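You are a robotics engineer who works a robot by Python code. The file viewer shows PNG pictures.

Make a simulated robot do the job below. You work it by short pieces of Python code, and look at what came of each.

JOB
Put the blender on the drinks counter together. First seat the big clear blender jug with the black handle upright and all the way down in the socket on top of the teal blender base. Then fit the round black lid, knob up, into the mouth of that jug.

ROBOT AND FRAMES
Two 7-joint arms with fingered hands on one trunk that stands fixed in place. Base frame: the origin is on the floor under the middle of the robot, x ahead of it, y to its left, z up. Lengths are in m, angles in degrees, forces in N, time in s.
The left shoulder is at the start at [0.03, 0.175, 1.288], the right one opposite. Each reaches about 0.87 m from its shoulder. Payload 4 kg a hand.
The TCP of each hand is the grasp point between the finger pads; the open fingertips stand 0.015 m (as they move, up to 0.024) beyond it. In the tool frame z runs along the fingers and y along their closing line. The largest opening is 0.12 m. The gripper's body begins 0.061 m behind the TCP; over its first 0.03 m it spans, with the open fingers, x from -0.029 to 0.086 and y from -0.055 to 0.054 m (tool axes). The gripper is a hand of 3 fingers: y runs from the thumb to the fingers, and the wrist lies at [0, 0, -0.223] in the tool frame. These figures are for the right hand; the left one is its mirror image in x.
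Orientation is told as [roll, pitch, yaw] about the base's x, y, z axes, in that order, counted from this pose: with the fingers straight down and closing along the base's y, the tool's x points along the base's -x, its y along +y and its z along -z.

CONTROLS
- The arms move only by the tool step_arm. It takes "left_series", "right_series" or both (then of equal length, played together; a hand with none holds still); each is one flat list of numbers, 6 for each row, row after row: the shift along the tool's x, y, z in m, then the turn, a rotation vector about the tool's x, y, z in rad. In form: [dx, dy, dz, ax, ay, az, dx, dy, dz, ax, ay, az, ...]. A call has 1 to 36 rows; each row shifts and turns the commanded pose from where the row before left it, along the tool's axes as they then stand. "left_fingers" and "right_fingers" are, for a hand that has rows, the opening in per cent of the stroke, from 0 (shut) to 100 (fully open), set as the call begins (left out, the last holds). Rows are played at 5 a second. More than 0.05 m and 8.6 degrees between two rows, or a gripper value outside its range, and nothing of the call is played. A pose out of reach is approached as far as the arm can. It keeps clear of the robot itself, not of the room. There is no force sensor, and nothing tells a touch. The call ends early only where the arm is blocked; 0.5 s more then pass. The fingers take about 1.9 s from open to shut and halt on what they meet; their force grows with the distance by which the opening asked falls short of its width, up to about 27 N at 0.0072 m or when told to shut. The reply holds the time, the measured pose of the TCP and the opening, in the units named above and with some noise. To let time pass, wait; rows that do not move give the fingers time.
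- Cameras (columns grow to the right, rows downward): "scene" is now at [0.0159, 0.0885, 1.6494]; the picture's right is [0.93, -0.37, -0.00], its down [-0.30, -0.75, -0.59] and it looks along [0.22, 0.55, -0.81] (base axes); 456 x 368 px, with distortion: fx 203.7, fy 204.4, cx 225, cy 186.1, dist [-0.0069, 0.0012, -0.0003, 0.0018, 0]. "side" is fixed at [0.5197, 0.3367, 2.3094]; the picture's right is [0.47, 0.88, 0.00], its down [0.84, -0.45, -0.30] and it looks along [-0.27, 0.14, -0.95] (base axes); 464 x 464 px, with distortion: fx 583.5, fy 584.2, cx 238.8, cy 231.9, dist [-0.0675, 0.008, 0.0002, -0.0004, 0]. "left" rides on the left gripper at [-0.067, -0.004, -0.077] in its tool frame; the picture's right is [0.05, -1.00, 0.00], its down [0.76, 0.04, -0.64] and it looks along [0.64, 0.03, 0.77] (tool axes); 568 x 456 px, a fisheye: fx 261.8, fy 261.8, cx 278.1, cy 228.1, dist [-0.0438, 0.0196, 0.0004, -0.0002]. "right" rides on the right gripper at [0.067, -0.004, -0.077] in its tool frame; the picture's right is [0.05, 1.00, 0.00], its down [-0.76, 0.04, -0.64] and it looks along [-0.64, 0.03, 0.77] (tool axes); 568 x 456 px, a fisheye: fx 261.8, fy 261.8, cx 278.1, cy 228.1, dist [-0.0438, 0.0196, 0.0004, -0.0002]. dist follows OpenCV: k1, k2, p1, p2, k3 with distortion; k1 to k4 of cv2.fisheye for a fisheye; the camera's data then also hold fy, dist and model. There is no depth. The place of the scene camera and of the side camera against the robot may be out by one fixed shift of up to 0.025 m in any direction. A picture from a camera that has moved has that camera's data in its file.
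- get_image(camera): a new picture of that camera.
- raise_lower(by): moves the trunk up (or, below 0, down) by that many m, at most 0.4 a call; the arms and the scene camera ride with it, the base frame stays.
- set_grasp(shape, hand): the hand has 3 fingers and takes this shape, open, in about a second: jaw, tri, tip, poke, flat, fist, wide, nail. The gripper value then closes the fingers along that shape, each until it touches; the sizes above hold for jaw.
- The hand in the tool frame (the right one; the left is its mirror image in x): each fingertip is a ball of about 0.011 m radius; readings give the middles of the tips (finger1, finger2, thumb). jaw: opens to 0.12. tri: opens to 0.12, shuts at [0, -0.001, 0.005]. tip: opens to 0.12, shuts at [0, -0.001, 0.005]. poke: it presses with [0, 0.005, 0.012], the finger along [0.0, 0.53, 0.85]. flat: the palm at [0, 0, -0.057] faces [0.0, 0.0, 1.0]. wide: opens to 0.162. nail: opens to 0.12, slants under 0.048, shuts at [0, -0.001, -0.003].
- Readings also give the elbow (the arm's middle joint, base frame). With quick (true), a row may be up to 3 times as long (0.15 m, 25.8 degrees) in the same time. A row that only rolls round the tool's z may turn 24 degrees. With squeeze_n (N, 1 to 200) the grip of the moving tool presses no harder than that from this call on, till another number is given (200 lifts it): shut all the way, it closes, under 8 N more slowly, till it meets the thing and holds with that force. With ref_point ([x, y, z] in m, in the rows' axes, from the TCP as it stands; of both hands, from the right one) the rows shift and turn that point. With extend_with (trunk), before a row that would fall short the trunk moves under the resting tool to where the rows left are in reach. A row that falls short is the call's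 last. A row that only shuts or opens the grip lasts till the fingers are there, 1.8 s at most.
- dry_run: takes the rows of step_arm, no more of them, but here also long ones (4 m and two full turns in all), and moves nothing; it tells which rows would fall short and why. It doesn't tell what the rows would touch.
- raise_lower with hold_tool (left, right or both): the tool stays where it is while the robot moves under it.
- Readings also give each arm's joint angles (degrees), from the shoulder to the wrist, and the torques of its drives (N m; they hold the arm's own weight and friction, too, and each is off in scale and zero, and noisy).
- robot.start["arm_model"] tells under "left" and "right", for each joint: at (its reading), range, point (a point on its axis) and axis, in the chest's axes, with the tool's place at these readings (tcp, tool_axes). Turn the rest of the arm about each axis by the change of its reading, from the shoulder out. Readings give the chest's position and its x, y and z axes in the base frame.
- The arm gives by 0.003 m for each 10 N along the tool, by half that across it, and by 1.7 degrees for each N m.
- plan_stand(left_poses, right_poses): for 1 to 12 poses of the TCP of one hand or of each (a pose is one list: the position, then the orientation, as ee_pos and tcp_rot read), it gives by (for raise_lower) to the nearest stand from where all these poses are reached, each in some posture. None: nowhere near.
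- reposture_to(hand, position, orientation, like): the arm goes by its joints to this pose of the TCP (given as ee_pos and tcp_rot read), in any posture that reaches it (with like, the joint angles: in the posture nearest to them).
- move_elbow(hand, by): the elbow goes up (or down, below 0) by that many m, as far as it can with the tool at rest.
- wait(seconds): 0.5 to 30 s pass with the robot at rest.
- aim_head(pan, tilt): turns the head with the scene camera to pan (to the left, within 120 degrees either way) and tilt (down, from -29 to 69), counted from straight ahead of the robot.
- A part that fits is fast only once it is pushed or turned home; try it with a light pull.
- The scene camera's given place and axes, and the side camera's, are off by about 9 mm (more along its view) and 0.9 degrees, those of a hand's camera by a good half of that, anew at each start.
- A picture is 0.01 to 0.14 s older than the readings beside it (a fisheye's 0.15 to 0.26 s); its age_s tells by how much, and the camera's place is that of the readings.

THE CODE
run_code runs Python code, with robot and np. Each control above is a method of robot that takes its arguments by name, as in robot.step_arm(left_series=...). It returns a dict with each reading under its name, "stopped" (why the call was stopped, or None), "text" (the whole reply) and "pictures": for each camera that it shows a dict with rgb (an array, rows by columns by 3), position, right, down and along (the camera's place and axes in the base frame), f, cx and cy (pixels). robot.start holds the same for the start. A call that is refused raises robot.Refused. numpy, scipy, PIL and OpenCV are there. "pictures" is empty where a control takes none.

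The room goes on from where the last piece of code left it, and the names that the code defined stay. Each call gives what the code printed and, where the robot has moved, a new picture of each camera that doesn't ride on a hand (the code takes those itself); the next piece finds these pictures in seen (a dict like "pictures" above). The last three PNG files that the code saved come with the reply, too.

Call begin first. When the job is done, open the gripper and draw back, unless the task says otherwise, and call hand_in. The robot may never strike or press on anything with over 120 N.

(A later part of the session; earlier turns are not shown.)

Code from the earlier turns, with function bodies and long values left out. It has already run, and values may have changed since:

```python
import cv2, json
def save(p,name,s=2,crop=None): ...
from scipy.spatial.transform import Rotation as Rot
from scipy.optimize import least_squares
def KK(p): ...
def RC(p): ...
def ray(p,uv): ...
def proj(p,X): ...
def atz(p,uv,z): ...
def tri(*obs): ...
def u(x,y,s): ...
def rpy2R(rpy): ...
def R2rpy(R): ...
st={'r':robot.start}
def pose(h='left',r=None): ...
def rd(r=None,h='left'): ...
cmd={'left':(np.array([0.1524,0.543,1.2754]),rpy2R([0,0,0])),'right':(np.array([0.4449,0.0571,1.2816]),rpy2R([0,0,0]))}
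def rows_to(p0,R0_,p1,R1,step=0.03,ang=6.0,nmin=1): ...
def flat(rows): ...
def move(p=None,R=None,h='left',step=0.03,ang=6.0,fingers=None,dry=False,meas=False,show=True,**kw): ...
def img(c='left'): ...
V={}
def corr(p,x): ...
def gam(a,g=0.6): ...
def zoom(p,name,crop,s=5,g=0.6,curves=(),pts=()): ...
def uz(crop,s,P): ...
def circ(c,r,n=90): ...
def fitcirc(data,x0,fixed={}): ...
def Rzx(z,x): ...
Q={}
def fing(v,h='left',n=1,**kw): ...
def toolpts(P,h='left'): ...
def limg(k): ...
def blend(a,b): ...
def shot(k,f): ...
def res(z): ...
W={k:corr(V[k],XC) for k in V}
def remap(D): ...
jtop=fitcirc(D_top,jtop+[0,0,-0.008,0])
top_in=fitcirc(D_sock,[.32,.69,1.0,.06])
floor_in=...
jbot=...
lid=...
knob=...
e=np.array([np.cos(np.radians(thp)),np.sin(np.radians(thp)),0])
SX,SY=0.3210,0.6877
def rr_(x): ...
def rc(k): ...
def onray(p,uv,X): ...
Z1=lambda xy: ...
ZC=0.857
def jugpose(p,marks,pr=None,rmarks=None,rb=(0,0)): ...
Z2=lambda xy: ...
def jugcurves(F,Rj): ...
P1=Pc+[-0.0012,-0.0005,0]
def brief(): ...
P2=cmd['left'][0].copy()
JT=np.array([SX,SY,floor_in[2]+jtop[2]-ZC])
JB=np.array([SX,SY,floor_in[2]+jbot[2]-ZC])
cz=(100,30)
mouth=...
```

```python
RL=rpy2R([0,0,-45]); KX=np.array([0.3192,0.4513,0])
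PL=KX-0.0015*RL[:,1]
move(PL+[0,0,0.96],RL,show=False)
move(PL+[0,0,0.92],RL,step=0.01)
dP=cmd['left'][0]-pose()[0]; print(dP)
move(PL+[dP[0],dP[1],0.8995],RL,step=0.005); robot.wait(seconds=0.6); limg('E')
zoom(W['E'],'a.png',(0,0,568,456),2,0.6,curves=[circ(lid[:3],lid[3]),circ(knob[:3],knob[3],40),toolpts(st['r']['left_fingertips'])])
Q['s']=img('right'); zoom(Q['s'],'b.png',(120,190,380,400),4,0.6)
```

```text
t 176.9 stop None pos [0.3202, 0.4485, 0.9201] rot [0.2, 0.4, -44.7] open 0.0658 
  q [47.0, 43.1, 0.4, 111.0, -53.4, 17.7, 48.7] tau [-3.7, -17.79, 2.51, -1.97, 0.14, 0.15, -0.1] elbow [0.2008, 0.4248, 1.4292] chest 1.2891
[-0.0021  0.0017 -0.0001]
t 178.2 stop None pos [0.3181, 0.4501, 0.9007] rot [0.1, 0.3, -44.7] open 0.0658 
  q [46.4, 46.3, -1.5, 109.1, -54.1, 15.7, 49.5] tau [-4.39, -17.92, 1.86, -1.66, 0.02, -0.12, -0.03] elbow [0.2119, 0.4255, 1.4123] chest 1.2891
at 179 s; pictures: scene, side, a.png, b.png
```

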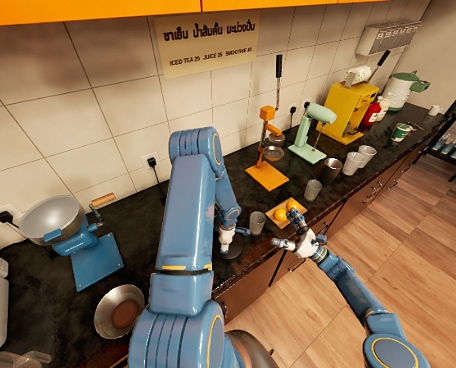

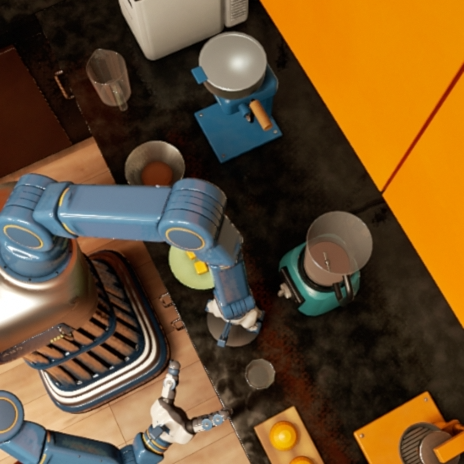

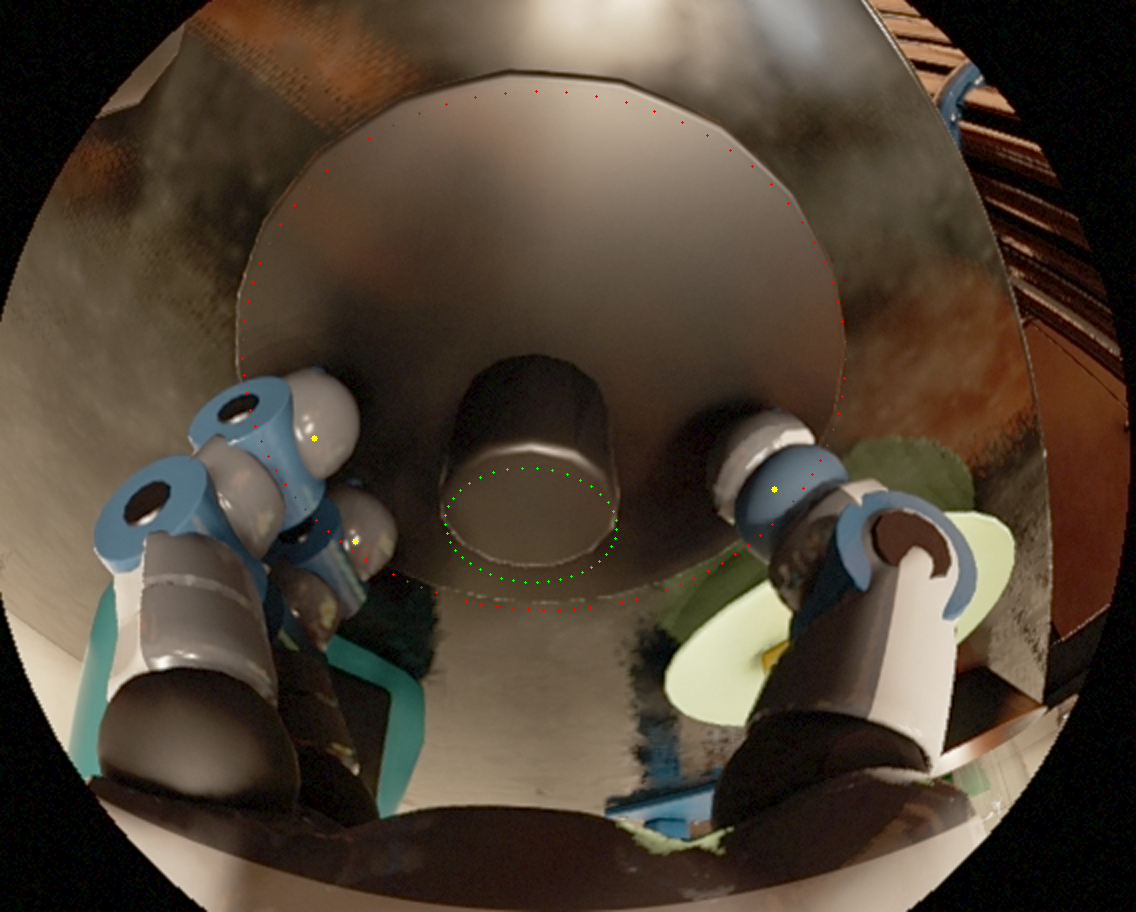

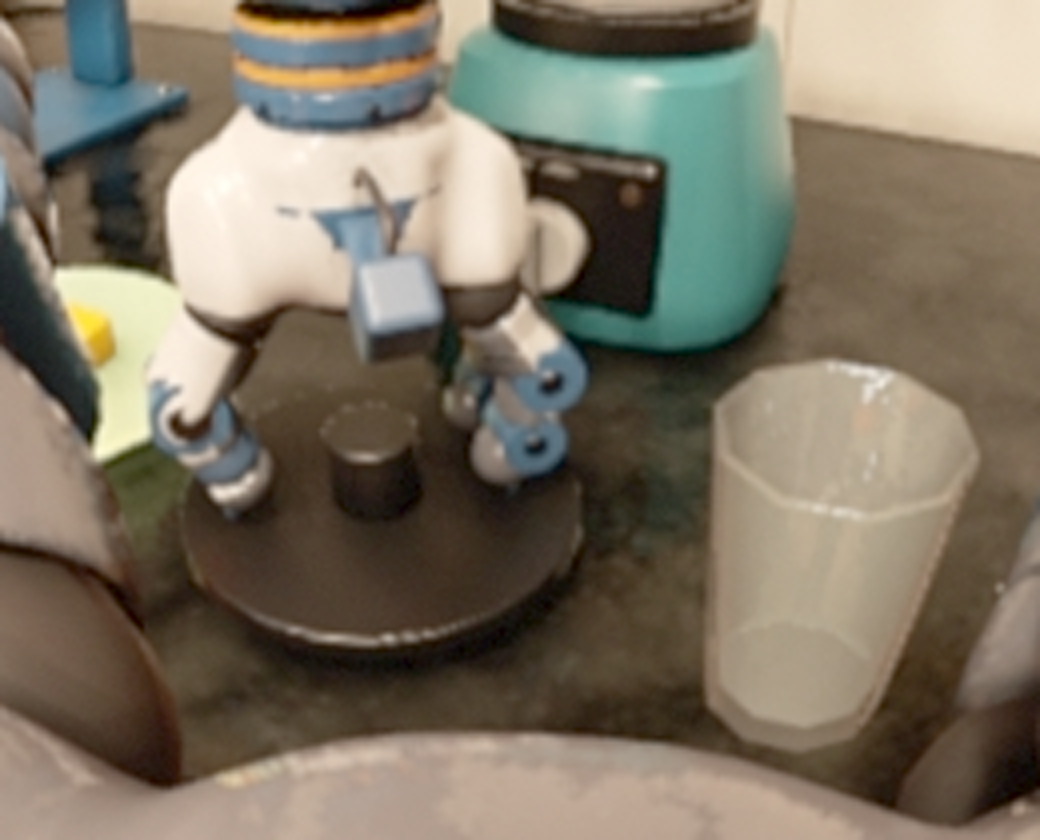

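```python
fing(0,squeeze_n=200); r=robot.wait(seconds=1.0); st['r']=r; rd(); print(r['left_fingertips']); limg('F')
PLg,RLg=pose(); Pc=cmd['left'][0].copy()
move(Pc+[0,0,0.025],step=0.005); r=robot.wait(seconds=1.0); st['r']=r; print(r['left_fingertips'],r['left_opening']); limg('G')
save(blend(V['E'],V['F']),'a.png',2); save(blend(V['F'],V['G']),'b.png',2)
Q['t']=img('right'); zoom(Q['t'],'c.png',(120,190,380,400),4,0.6)
```

```text
t 181.1 stop None pos [0.3182, 0.4501, 0.9009] rot [0.3, 0.3, -44.6] open 0.0213 
  q [46.3, 46.3, -1.5, 109.2, -54.2, 15.7, 49.6] tau [-4.24, -17.24, 1.68, -1.81, 0.04, -0.12, -0.07] elbow [0.2119, 0.4255, 1.4123] chest 1.2891
  tips [[-0.0158, 0.0229, 0.0054], [0.0163, 0.0193, 0.0048], [0.0004, -0.0229, 0.0037]]
t 182.1 stop None pos [0.3181, 0.4501, 0.9011] rot [0.4, 0.2, -44.6] open 0.0204 
  q [46.3, 46.3, -1.6, 109.2, -54.2, 15.5, 49.6] tau [-4.11, -16.84, 2.3, -1.94, 0.09, 0.04, -0.12] elbow [0.2119, 0.4255, 1.4123] chest 1.2891
[[-0.0179, 0.0221, 0.0049], [0.017, 0.0182, 0.0033], [-0.0005, -0.02, 0.0026]]
t 183.5 stop None pos [0.3173, 0.4508, 0.9261] rot [0.3, 0.3, -44.6] open 0.02 
  q [47.3, 42.3, 0.6, 111.2, -52.4, 18.1, 47.6] tau [-3.71, -16.89, 2.38, -1.94, 0.04, 0.02, -0.09] elbow [0.2013, 0.4234, 1.434] chest 1.2891
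[[-0.0171, 0.0234, 0.005], [0.0164, 0.0182, 0.0031], [0.0002, -0.0195, 0.0017]] 0.0201
at 185 s; pictures: scene, side, a.png, b.png, c.png
```

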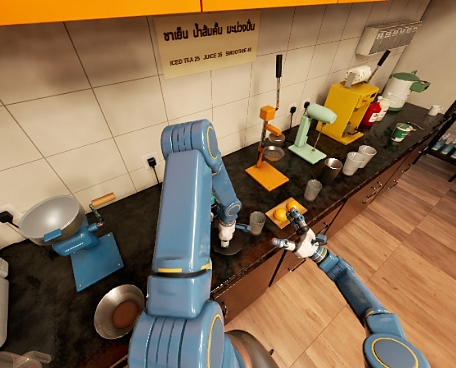

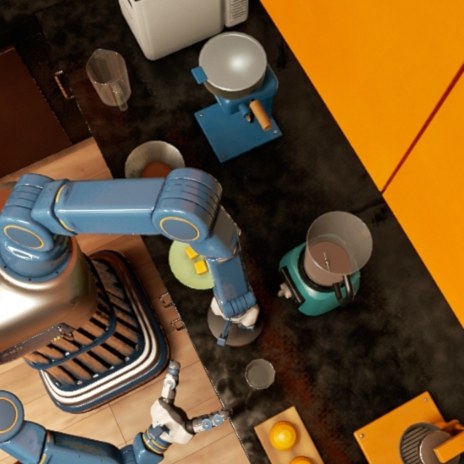

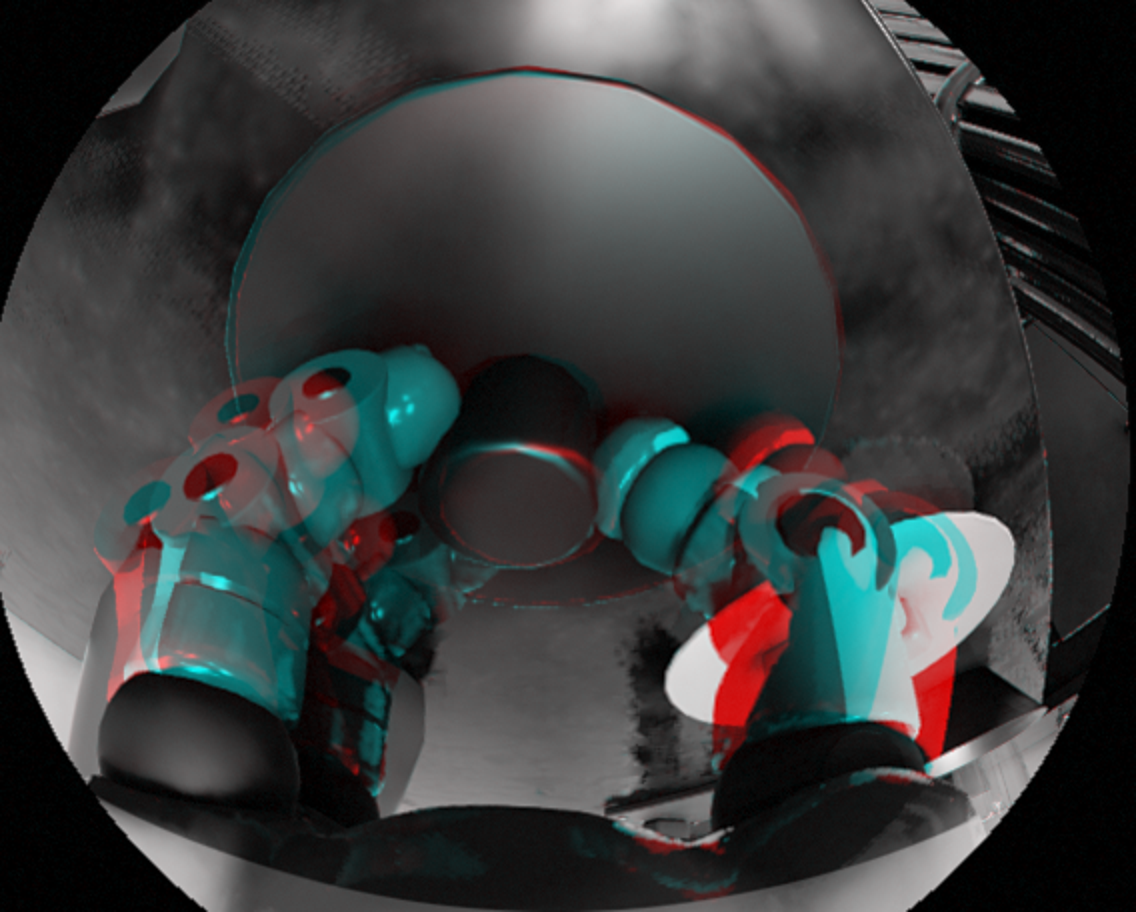

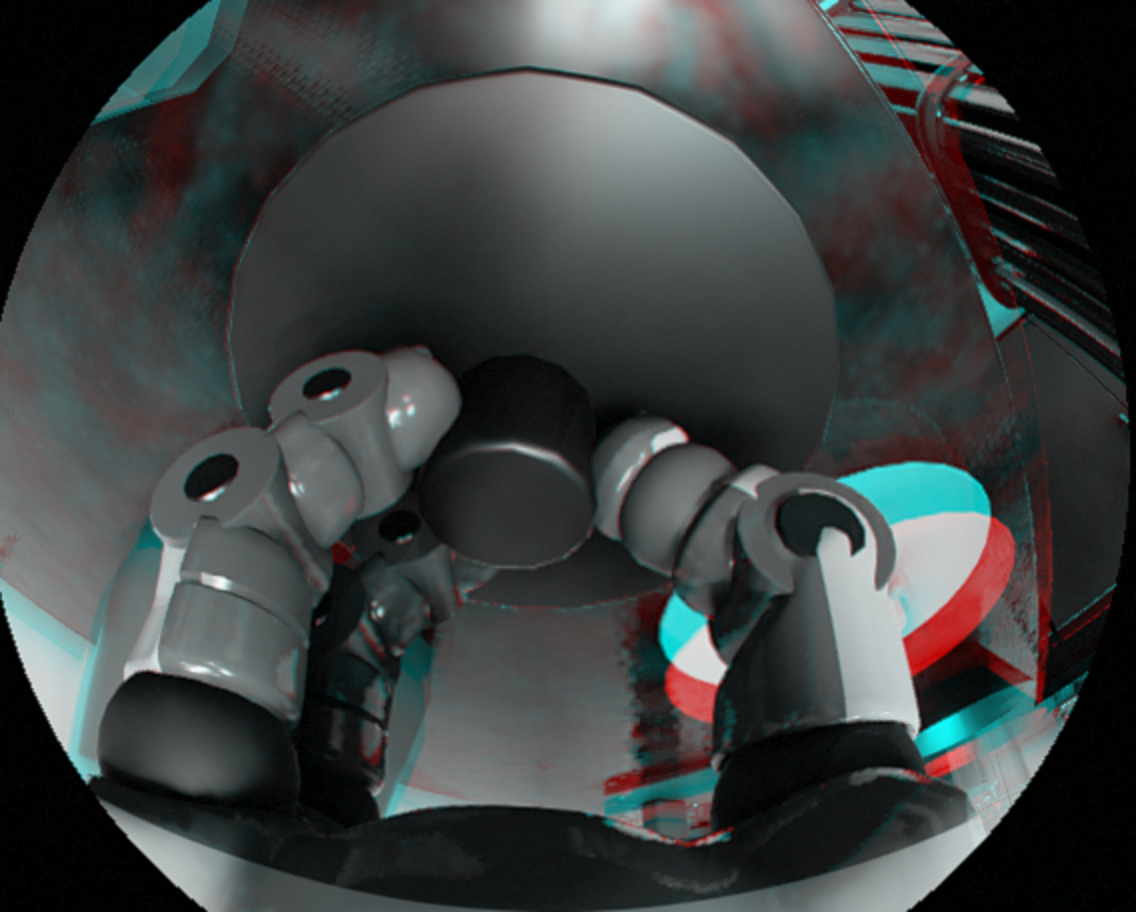

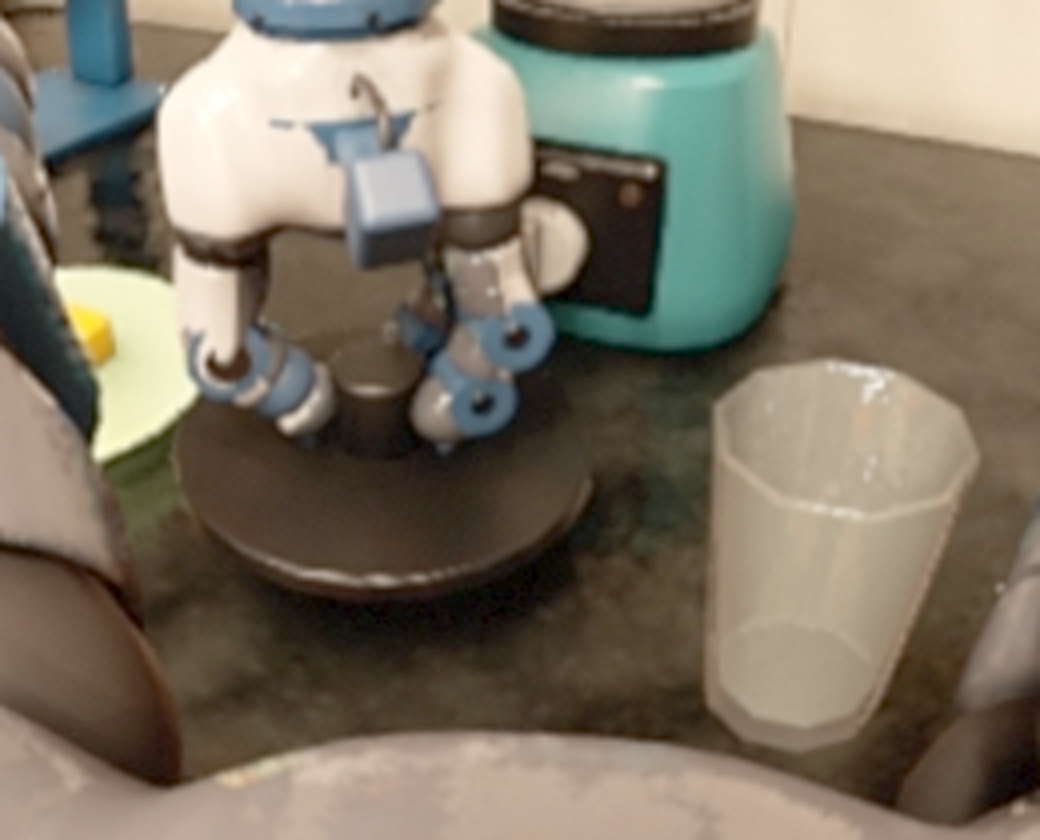

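```python
move([0.32,0.46,1.05],RL,step=0.015,show=False)
move([0.36,0.47,1.145],RL,step=0.015); r=robot.wait(seconds=0.8); st['r']=r; limg('H'); PH=pose(); Q['u']=img('right')
zoom(rc('u'),'a.png',(170,40,350,170),6,0.7)
zoom(W['H'],'b.png',(100,20,440,320),3.2,0.6)
move([0.36,0.47,1.145],[0,0,35],step=0.015); r=robot.wait(seconds=0.8); st['r']=r; limg('I'); PI=pose(); Q['v']=img('right')
zoom(rc('v'),'c.png',(170,40,350,170),6,0.7)
```

```text
t 188.7 stop None pos [0.3616, 0.469, 1.1461] rot [0.2, 0.3, -44.7] open 0.0195 
  q [53.1, 18.1, 19.9, 104.6, -30.2, 50.3, 28.5] tau [-3.03, -16.21, 3.27, -4.3, 0.07, -0.03, -0.01] elbow [0.1214, 0.3729, 1.54] chest 1.2897
t 192.8 stop None pos [0.3602, 0.4707, 1.1461] rot [0.0, 0.0, 35.0] open 0.0198 
  q [42.8, 17.3, 7.1, 104.3, -24.5, 48.8, 103.5] tau [-3.04, -15.72, 2.72, -4.86, 0.06, 0.08, -0.08] elbow [0.1296, 0.3599, 1.5439] chest 1.2885
at 194 s; pictures: scene, side, a.png, b.png, c.png
```

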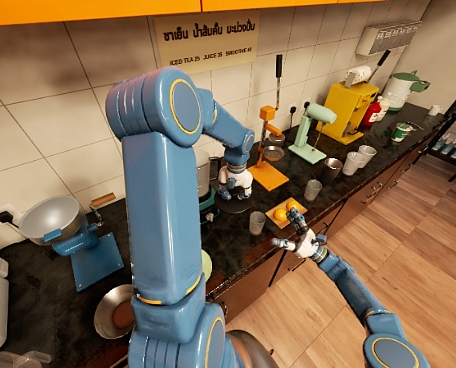

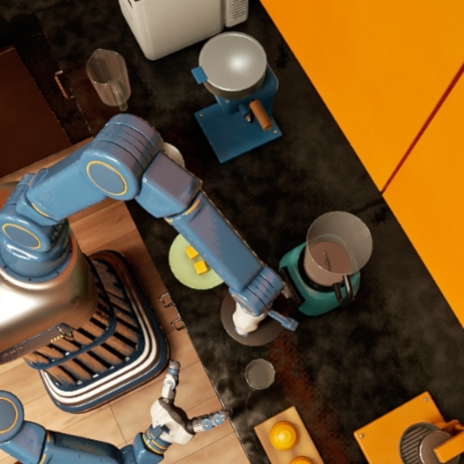

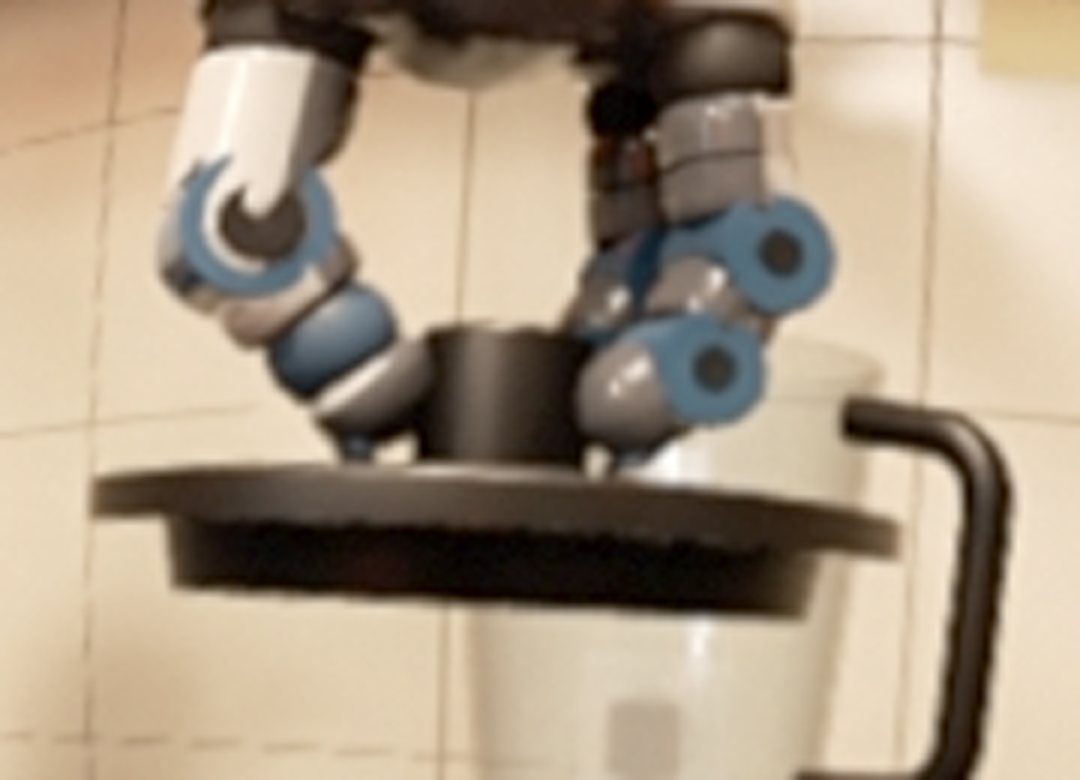

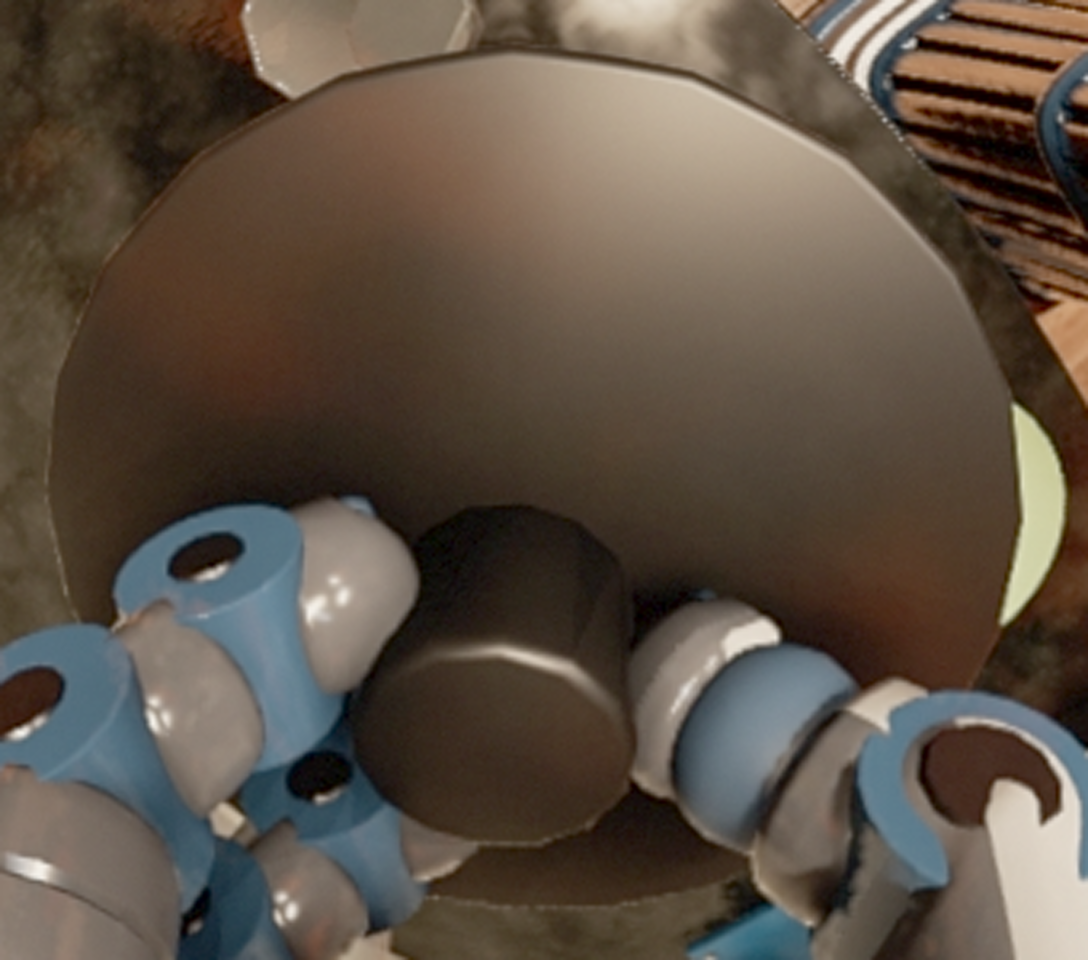

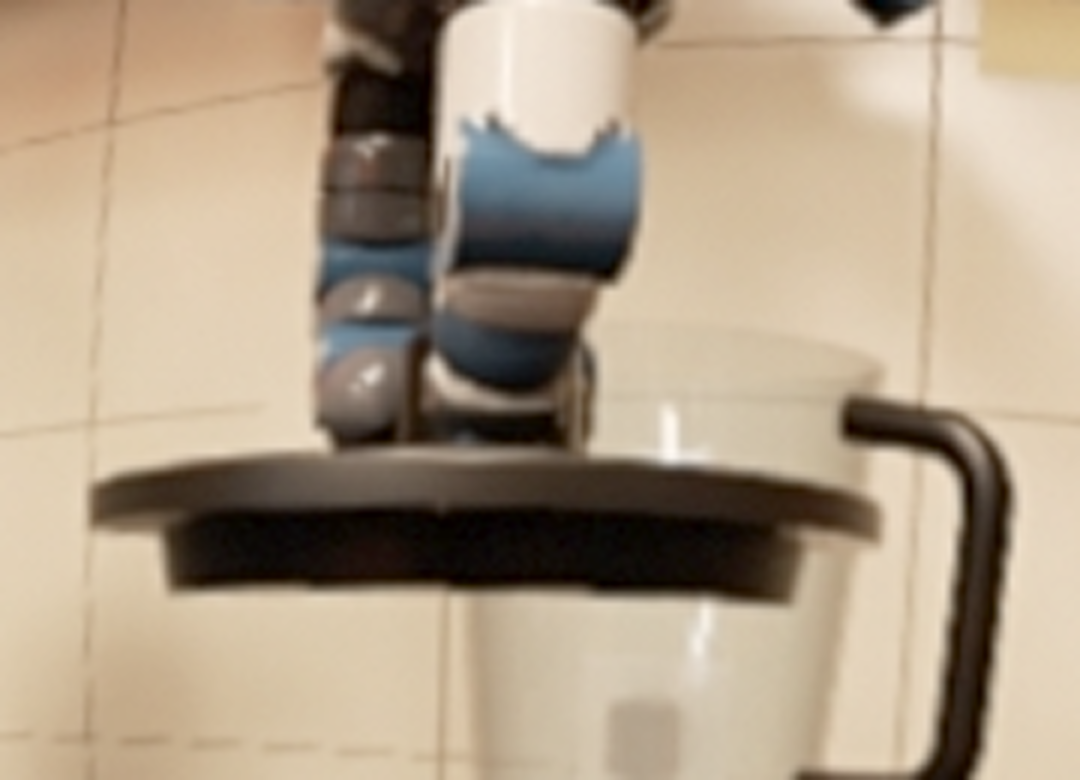

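```python
def ends(p,a,b,C):
    v=C-p['position']; v[2]=0; v/=np.linalg.norm(v); lat=np.array([v[1],-v[0],0])
    X=[p['position']+ray(p,q)*(((C-p['position'])@v)/(ray(p,q)@v)) for q in (a,b)]
    d=X[1]-X[0]; m=(X[0]+X[1])/2
    print('lat dir',lat,'width',round(d@lat,4),'slope deg',round(np.degrees(np.arctan2(d[2],d@lat)),2),'lat off',round((m-C)@lat,4),'dz',round(m[2]-C[2],4))
    return lat,d[2]/(d@lat),(m-C)@lat,m[2]-C[2]
Z3=lambda xy: uz((170,40),6,xy)
a1=ends(rc('u'),Z3((93,497)),Z3((900,539)),PH[0]); ends(rc('u'),Z3((174,586)),Z3((803,616)),PH[0])
a2=ends(rc('v'),Z3((90,506)),Z3((880,526)),PI[0]); ends(rc('v'),Z3((171,589)),Z3((790,603)),PI[0])
print('jug mouth ref'); ends(rc('q'),Z2((187,290)),Z2((615,308)),mouth[:3])
print('ring ref'); ends(rc('q'),Z2((168,833)),Z2((570,851)),top_in[:3])
# lid normal in the tool frame
A=np.array([PH[1].T@a1[0],PI[1].T@a2[0]]); up=np.array([PH[1].T@[0,0,1],PI[1].T@[0,0,1]])
D=A+np.array([a1[1],a2[1]])[:,None]*up; nT=np.cross(D[0],D[1]); nT/=np.linalg.norm(nT); nT*=-np.sign(nT[2]); print('normal tool',nT)
print('offset tool',np.linalg.solve(A[:,:2],[a1[2],a2[2]]))
# from the hand's own camera
ZH=lambda xy: uz((100,20),3.2,xy)
rimpts=ZH([(510,50),(690,76),(845,160),(955,280),(1012,405),(1020,520),(1002,625),(700,889),(570,906),(440,897),(70,610),(48,490),(58,380),(108,262),(200,155),(345,75)])
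kpts=ZH([(490,650),(570,672),(620,715),(632,765),(590,825),(520,845),(440,835),(380,795),(355,735),(400,672)])
def f(x):
    Rr=Rot.from_rotvec([x[3],x[4],0]).as_matrix(); o=[]
    for pts,h_,r_ in ((rimpts,0,0.0703),(kpts,x[5],0.0152)):
        c=proj(W['H'],x[:3]+circ([0,0,h_],r_,360)@Rr.T); c2=np.roll(c,-1,0)
        for q in pts:
            i=np.argmin(np.linalg.norm((c+c2)/2-q,axis=1)); t=c2[i]-c[i]; t/=np.linalg.norm(t); d=q-c[i]; o.append(t[0]*d[1]-t[1]*d[0])
    return np.array(o)
s_=least_squares(f,np.r_[PH[0]+[0,0,-0.022],0,0,0.027],x_scale=0.01); x=s_.x
print('own cam: centre in tool',PH[1].T@(x[:3]-PH[0]),'normal tool',PH[1].T@Rot.from_rotvec([x[3],x[4],0]).as_matrix()[:,2],x[5],np.sqrt(np.mean(f(x)**2)))
```

```text
lat dir [0.9046 0.4263 0.    ] width 0.1425 slope deg -1.88 lat off 0.0029 dz -0.0232
lat dir [0.9046 0.4263 0.    ] width 0.1106 slope deg -1.79 lat off 0.002 dz -0.0392
lat dir [0.904  0.4276 0.    ] width 0.1403 slope deg -0.42 lat off 0.0011 dz -0.0231
lat dir [0.904  0.4276 0.    ] width 0.1095 slope deg -0.39 lat off 0.0009 dz -0.0386
jug mouth ref
lat dir [0.9484 0.3172 0.    ] width 0.133 slope deg 0.32 lat off -0.0017 dz 0.0032
ring ref
lat dir [0.9478 0.319  0.    ] width 0.1302 slope deg 0.11 lat off -0.0025 dz 0.0006
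normal tool [-0.0124  0.0319 -0.9994]
offset tool [-0.0016  0.0025]
own cam: centre in tool [-0.0028  0.0041  0.0225] normal tool [-0.0089  0.0306 -0.9995] 0.027839596539473512 0.47703106173825627
at 194 s; pictures: none, as the robot has not moved
```

```python
nT=np.array([-0.011,0.0315,-1.]); nT/=np.linalg.norm(nT); cT=np.array([-0.002,0.0033,0.0225])
def level(R):
    n=R@nT; c_=np.cross(n,[0,0,1]); return Rot.from_rotvec(c_/np.linalg.norm(c_)*np.arcsin(np.linalg.norm(c_))).as_matrix()@R
RV=level(rpy2R([0,0,0])); MC=np.array([0.3217,0.6900,0])
def lidtcp(z): 
    p=MC-RV@cT; p[2]=z; return p
print(R2rpy(RV),lidtcp(1.23))
move([0.34,0.50,1.25],RV,step=0.018,show=False)
move(lidtcp(1.25),RV,step=0.018)
move(lidtcp(1.228),RV,step=0.006); r=robot.wait(seconds=0.8); st['r']=r; rd()
limg('J'); Q['w']=img('right')
zoom(rc('w'),'a.png',(225,55,345,135),9,0.8)
zoom(W['J'],'b.png',(0,0,568,456),2,0.7,curves=[circ(mouth[:3],0.0675),circ(top_in[:3],top_in[3])])
```

```text
[ 1.8042 -0.6299 -0.0099] [0.3195 0.686  1.23  ]
t 198.0 stop None pos [0.3203, 0.6849, 1.2494] rot [1.6, -1.0, 0.1] open 0.0198 
  q [59.6, 30.6, 8.9, 51.9, -17.1, 80.0, 37.7] tau [-3.31, -21.56, 1.86, -5.51, 0.01, -0.12, 0.05] elbow [0.1373, 0.4268, 1.479] chest 1.2887
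t 199.1 stop None pos [0.3199, 0.6836, 1.2285] rot [1.8, -0.8, 0.2] open 0.0198 
  q [60.0, 30.8, 8.5, 55.3, -17.0, 76.2, 38.1] tau [-3.18, -21.46, 1.91, -5.84, 0.09, 0.01, -0.13] elbow [0.1324, 0.4287, 1.4806] chest 1.2887
t 199.9 stop None pos [0.3201, 0.6837, 1.2289] rot [1.8, -0.9, 0.2] open 0.0198 
  q [60.0, 30.8, 8.6, 55.3, -17.0, 76.2, 38.1] tau [-3.05, -20.97, 1.83, -5.77, 0.06, -0.01, -0.07] elbow [0.1324, 0.4287, 1.4806] chest 1.2887
at 200 s; pictures: scene, side, a.png, b.png
```

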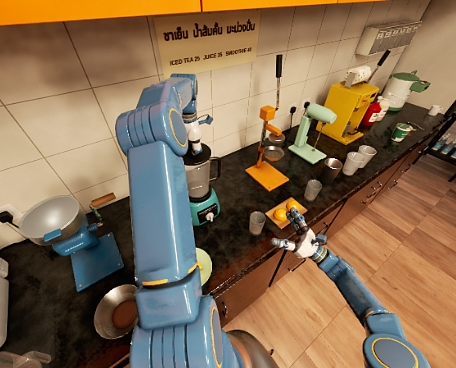

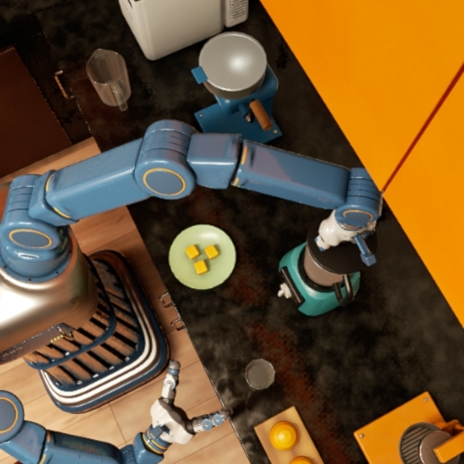

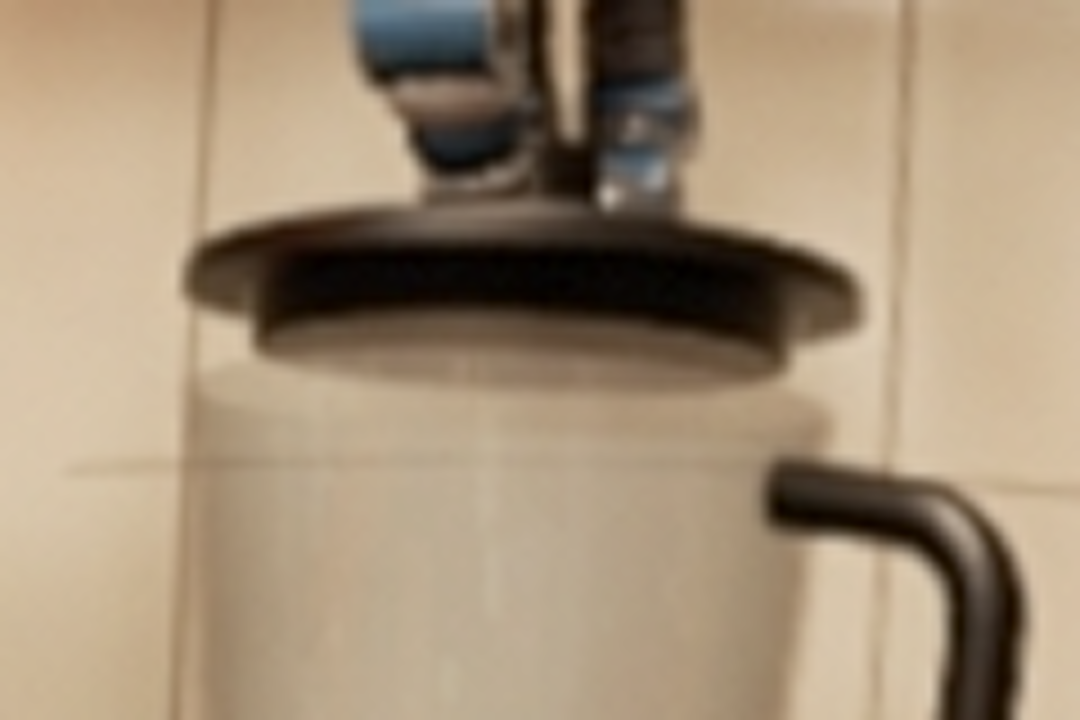

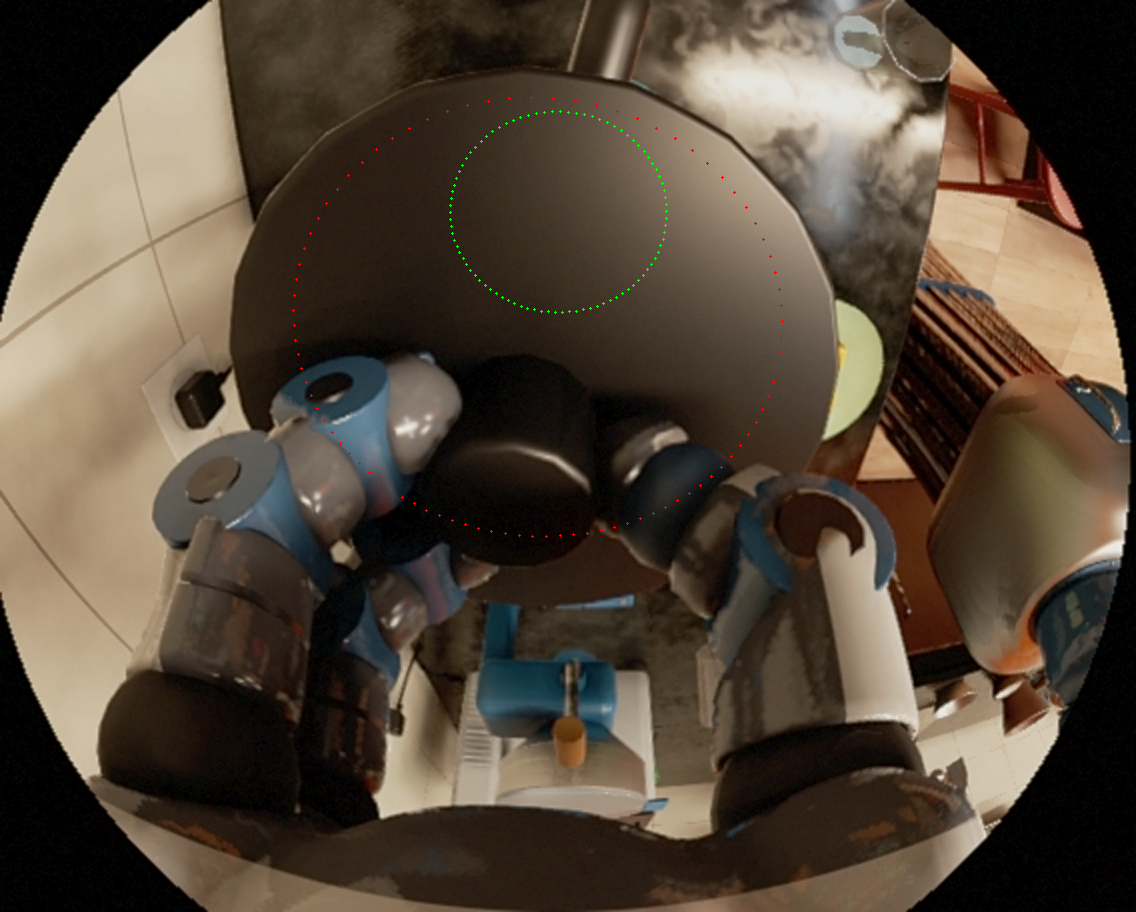

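```python
P4=cmd['left'][0]+[-0.0016,0.0018,0]
for z in (1.220,1.213,1.209,1.206,1.203):
    move([P4[0],P4[1],z],step=0.003,show=False); st['r']=robot.wait(seconds=0.5); brief()
limg('K'); Q['x']=img('right')
zoom(rc('x'),'a.png',(225,55,345,135),9,0.8)
save(blend(V['J'],V['K']),'b.png',2)
```

```text
[0.3179 0.6878 1.22  ] [0.318, 0.6883, 1.2212] [1.8, -0.9, 0.2] [-3.27, -21.27, 1.87, -5.63, 0.07, -0.05, -0.07] 0.0194
[0.3179 0.6878 1.213 ] [0.3187, 0.687, 1.2151] [1.8, -0.9, 0.2] [-3.14, -21.17, 2.27, -5.47, 0.06, -0.08, -0.02] 0.0194
[0.3179 0.6878 1.209 ] [0.3189, 0.6867, 1.211] [1.8, -0.9, 0.2] [-3.3, -21.5, 1.92, -5.88, 0.08, -0.01, -0.05] 0.0194
[0.3179 0.6878 1.206 ] [0.3195, 0.6872, 1.2087] [1.8, -0.8, 0.2] [-2.85, -19.87, 2.04, -5.48, 0.02, 0.02, -0.07] 0.0194
[0.3179 0.6878 1.203 ] [0.3181, 0.6864, 1.2079] [1.9, -0.8, 0.2] [-2.66, -16.72, 1.52, -3.65, 0.19, 0.11, -0.06] 0.0194
at 206 s; pictures: scene, side, a.png, b.png
```

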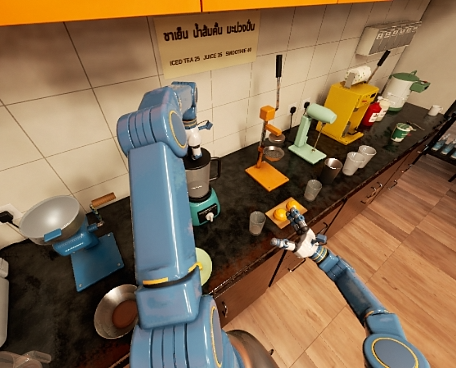

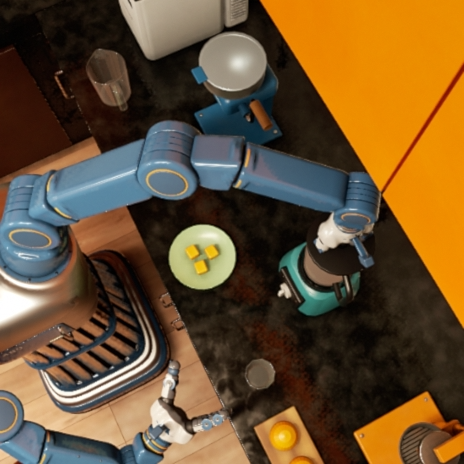

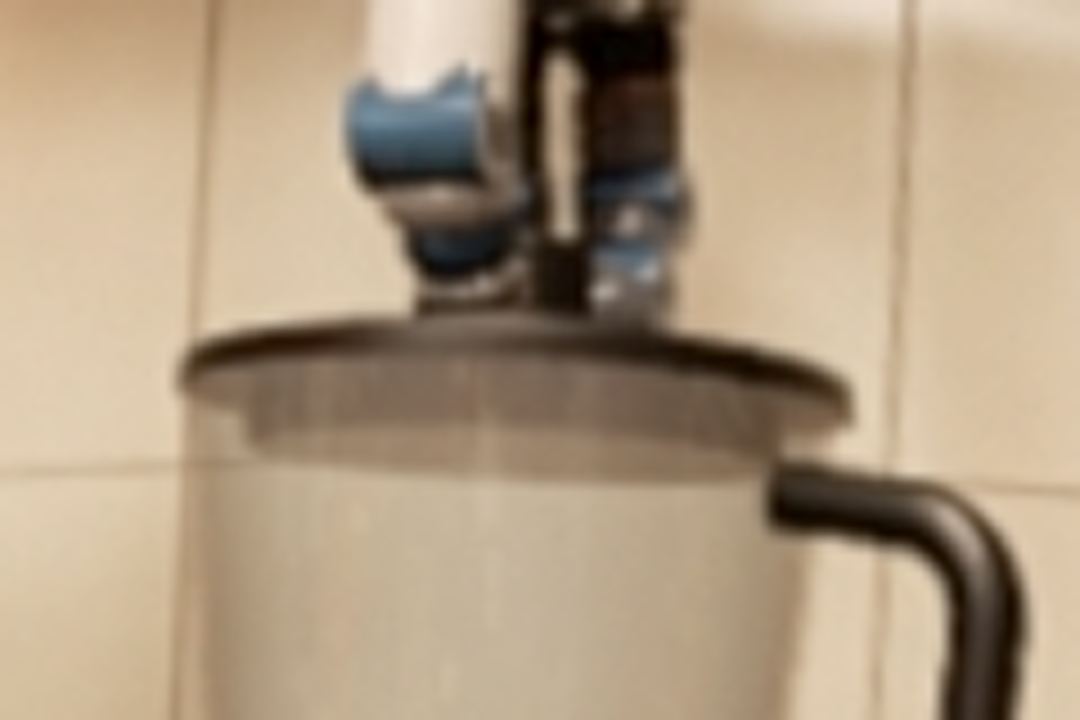

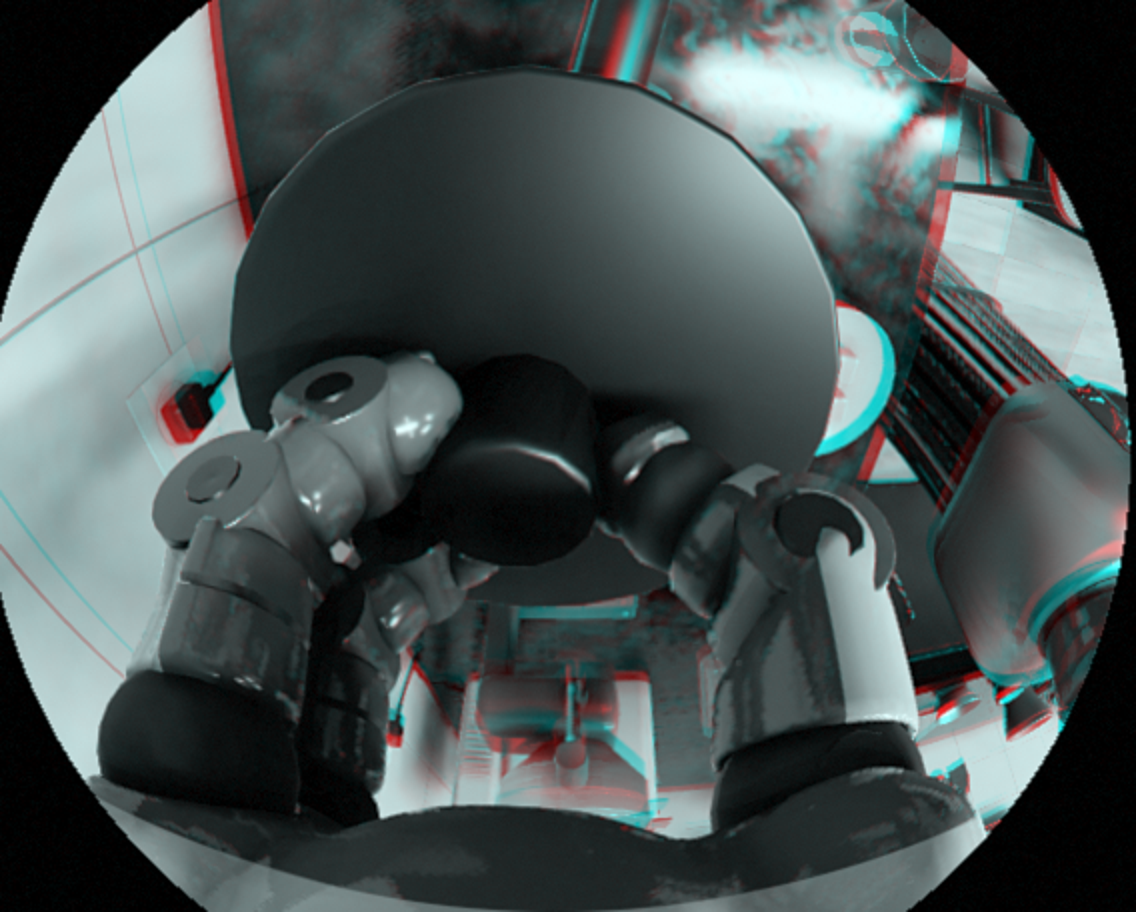

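```python
for z in (1.200,1.197,1.194):
    move([P4[0],P4[1],z],step=0.002,show=False); st['r']=robot.wait(seconds=0.7); brief()
limg('L'); Q['y']=img('right')
save(cv2.resize(blend(Q['x'],Q['y'])[55:230,215:345],None,fx=3,fy=3,interpolation=cv2.INTER_CUBIC),'a.png',2)
save(blend(V['K'],V['L']),'b.png',2)
for z in (1.200,1.206):
    move([P4[0],P4[1],z],step=0.003,show=False); st['r']=robot.wait(seconds=0.7); brief()
```

```text
[0.3179 0.6878 1.2   ] [0.3181, 0.6863, 1.2077] [2.2, -0.8, 0.1] [-2.44, -13.48, 1.35, -2.29, 0.26, 0.18, -0.02] 0.0195
[0.3179 0.6878 1.197 ] [0.3181, 0.6863, 1.2075] [2.2, -1.0, 0.2] [-2.11, -11.55, 1.42, -1.31, 0.29, 0.21, -0.08] 0.0196
[0.3179 0.6878 1.194 ] [0.3183, 0.6854, 1.2032] [2.4, -1.3, 0.3] [-2.07, -13.06, 1.42, -2.38, 0.12, -0.24, -0.17] 0.02
[0.3179 0.6878 1.2   ] [0.3192, 0.6864, 1.2053] [2.1, -1.1, 0.2] [-2.75, -17.97, 2.13, -4.55, 0.05, -0.01, -0.09] 0.0197
[0.3179 0.6878 1.206 ] [0.3196, 0.687, 1.2075] [1.7, -0.9, 0.2] [-3.07, -20.99, 2.06, -5.57, 0.08, -0.07, -0.03] 0.0194
at 213 s; pictures: scene, side, a.png, b.png
```

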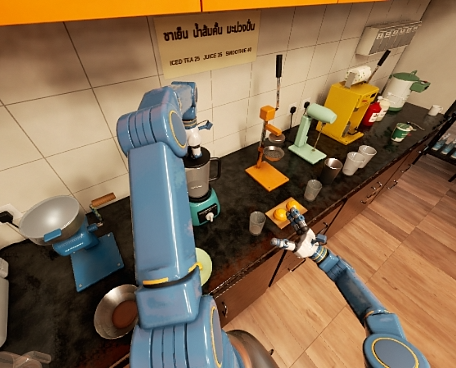

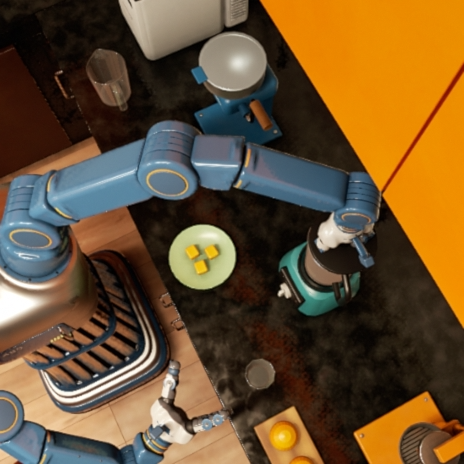

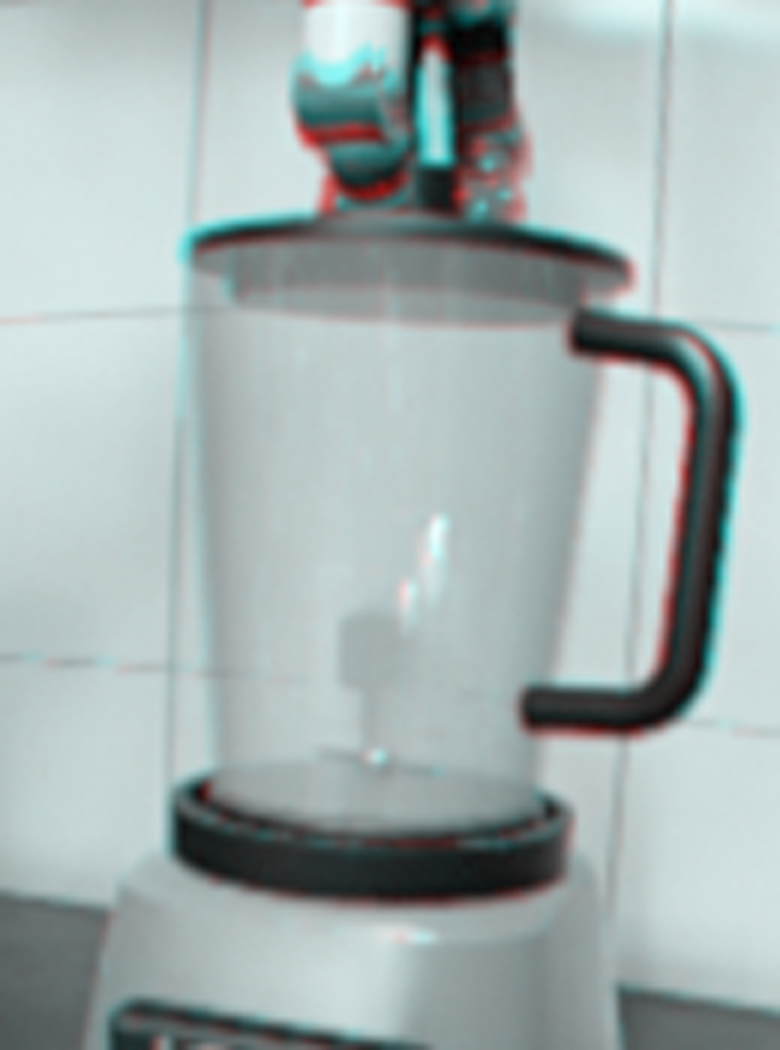

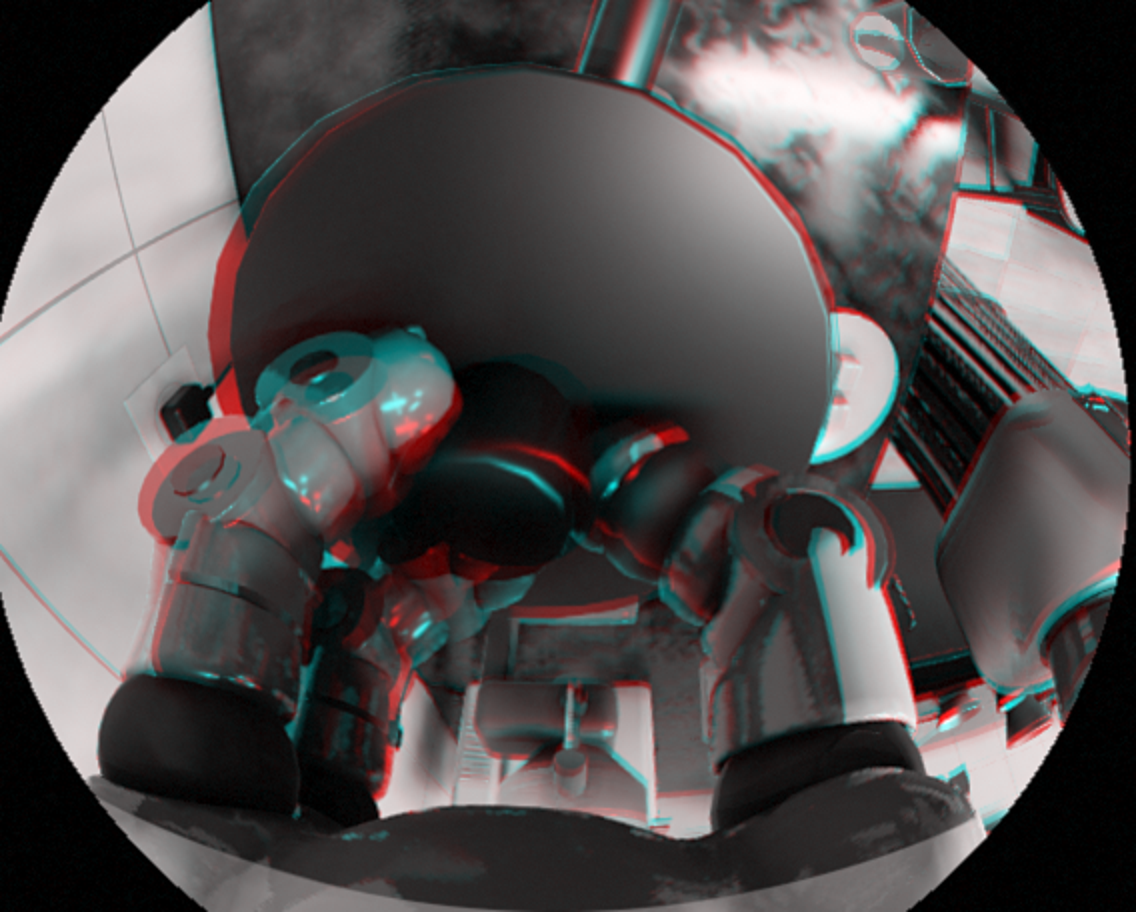

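```python
Q['z']=img('right'); limg('M')
for z in (1.209,1.212):
    move([P4[0],P4[1],z],step=0.002,show=False); st['r']=robot.wait(seconds=0.7); brief()
print(st['r']['left_fingertips'])
Q['A']=img('right'); limg('N')
save(cv2.resize(blend(Q['z'],Q['A'])[55:230,215:345],None,fx=3,fy=3,interpolation=cv2.INTER_CUBIC),'a.png',2)
zoom(rc('A'),'b.png',(225,55,345,135),9,0.8)
zoom(W['N'],'c.png',(80,20,440,320),3.0,0.6)
```

```text
[0.3179 0.6878 1.209 ] [0.3184, 0.6871, 1.2102] [1.7, -0.9, 0.2] [-3.23, -21.1, 2.21, -5.74, 0.08, -0.03, -0.02] 0.0187
[0.3179 0.6878 1.212 ] [0.3181, 0.6873, 1.2122] [1.7, -0.9, 0.2] [-2.89, -21.3, 2.15, -5.58, 0.07, -0.05, -0.1] 0.0187
[[-0.0205, 0.0243, 0.0042], [0.0172, 0.0123, 0.0007], [-0.0004, -0.0151, 0.0011]]
at 216 s; pictures: scene, side, a.png, b.png, c.png
```

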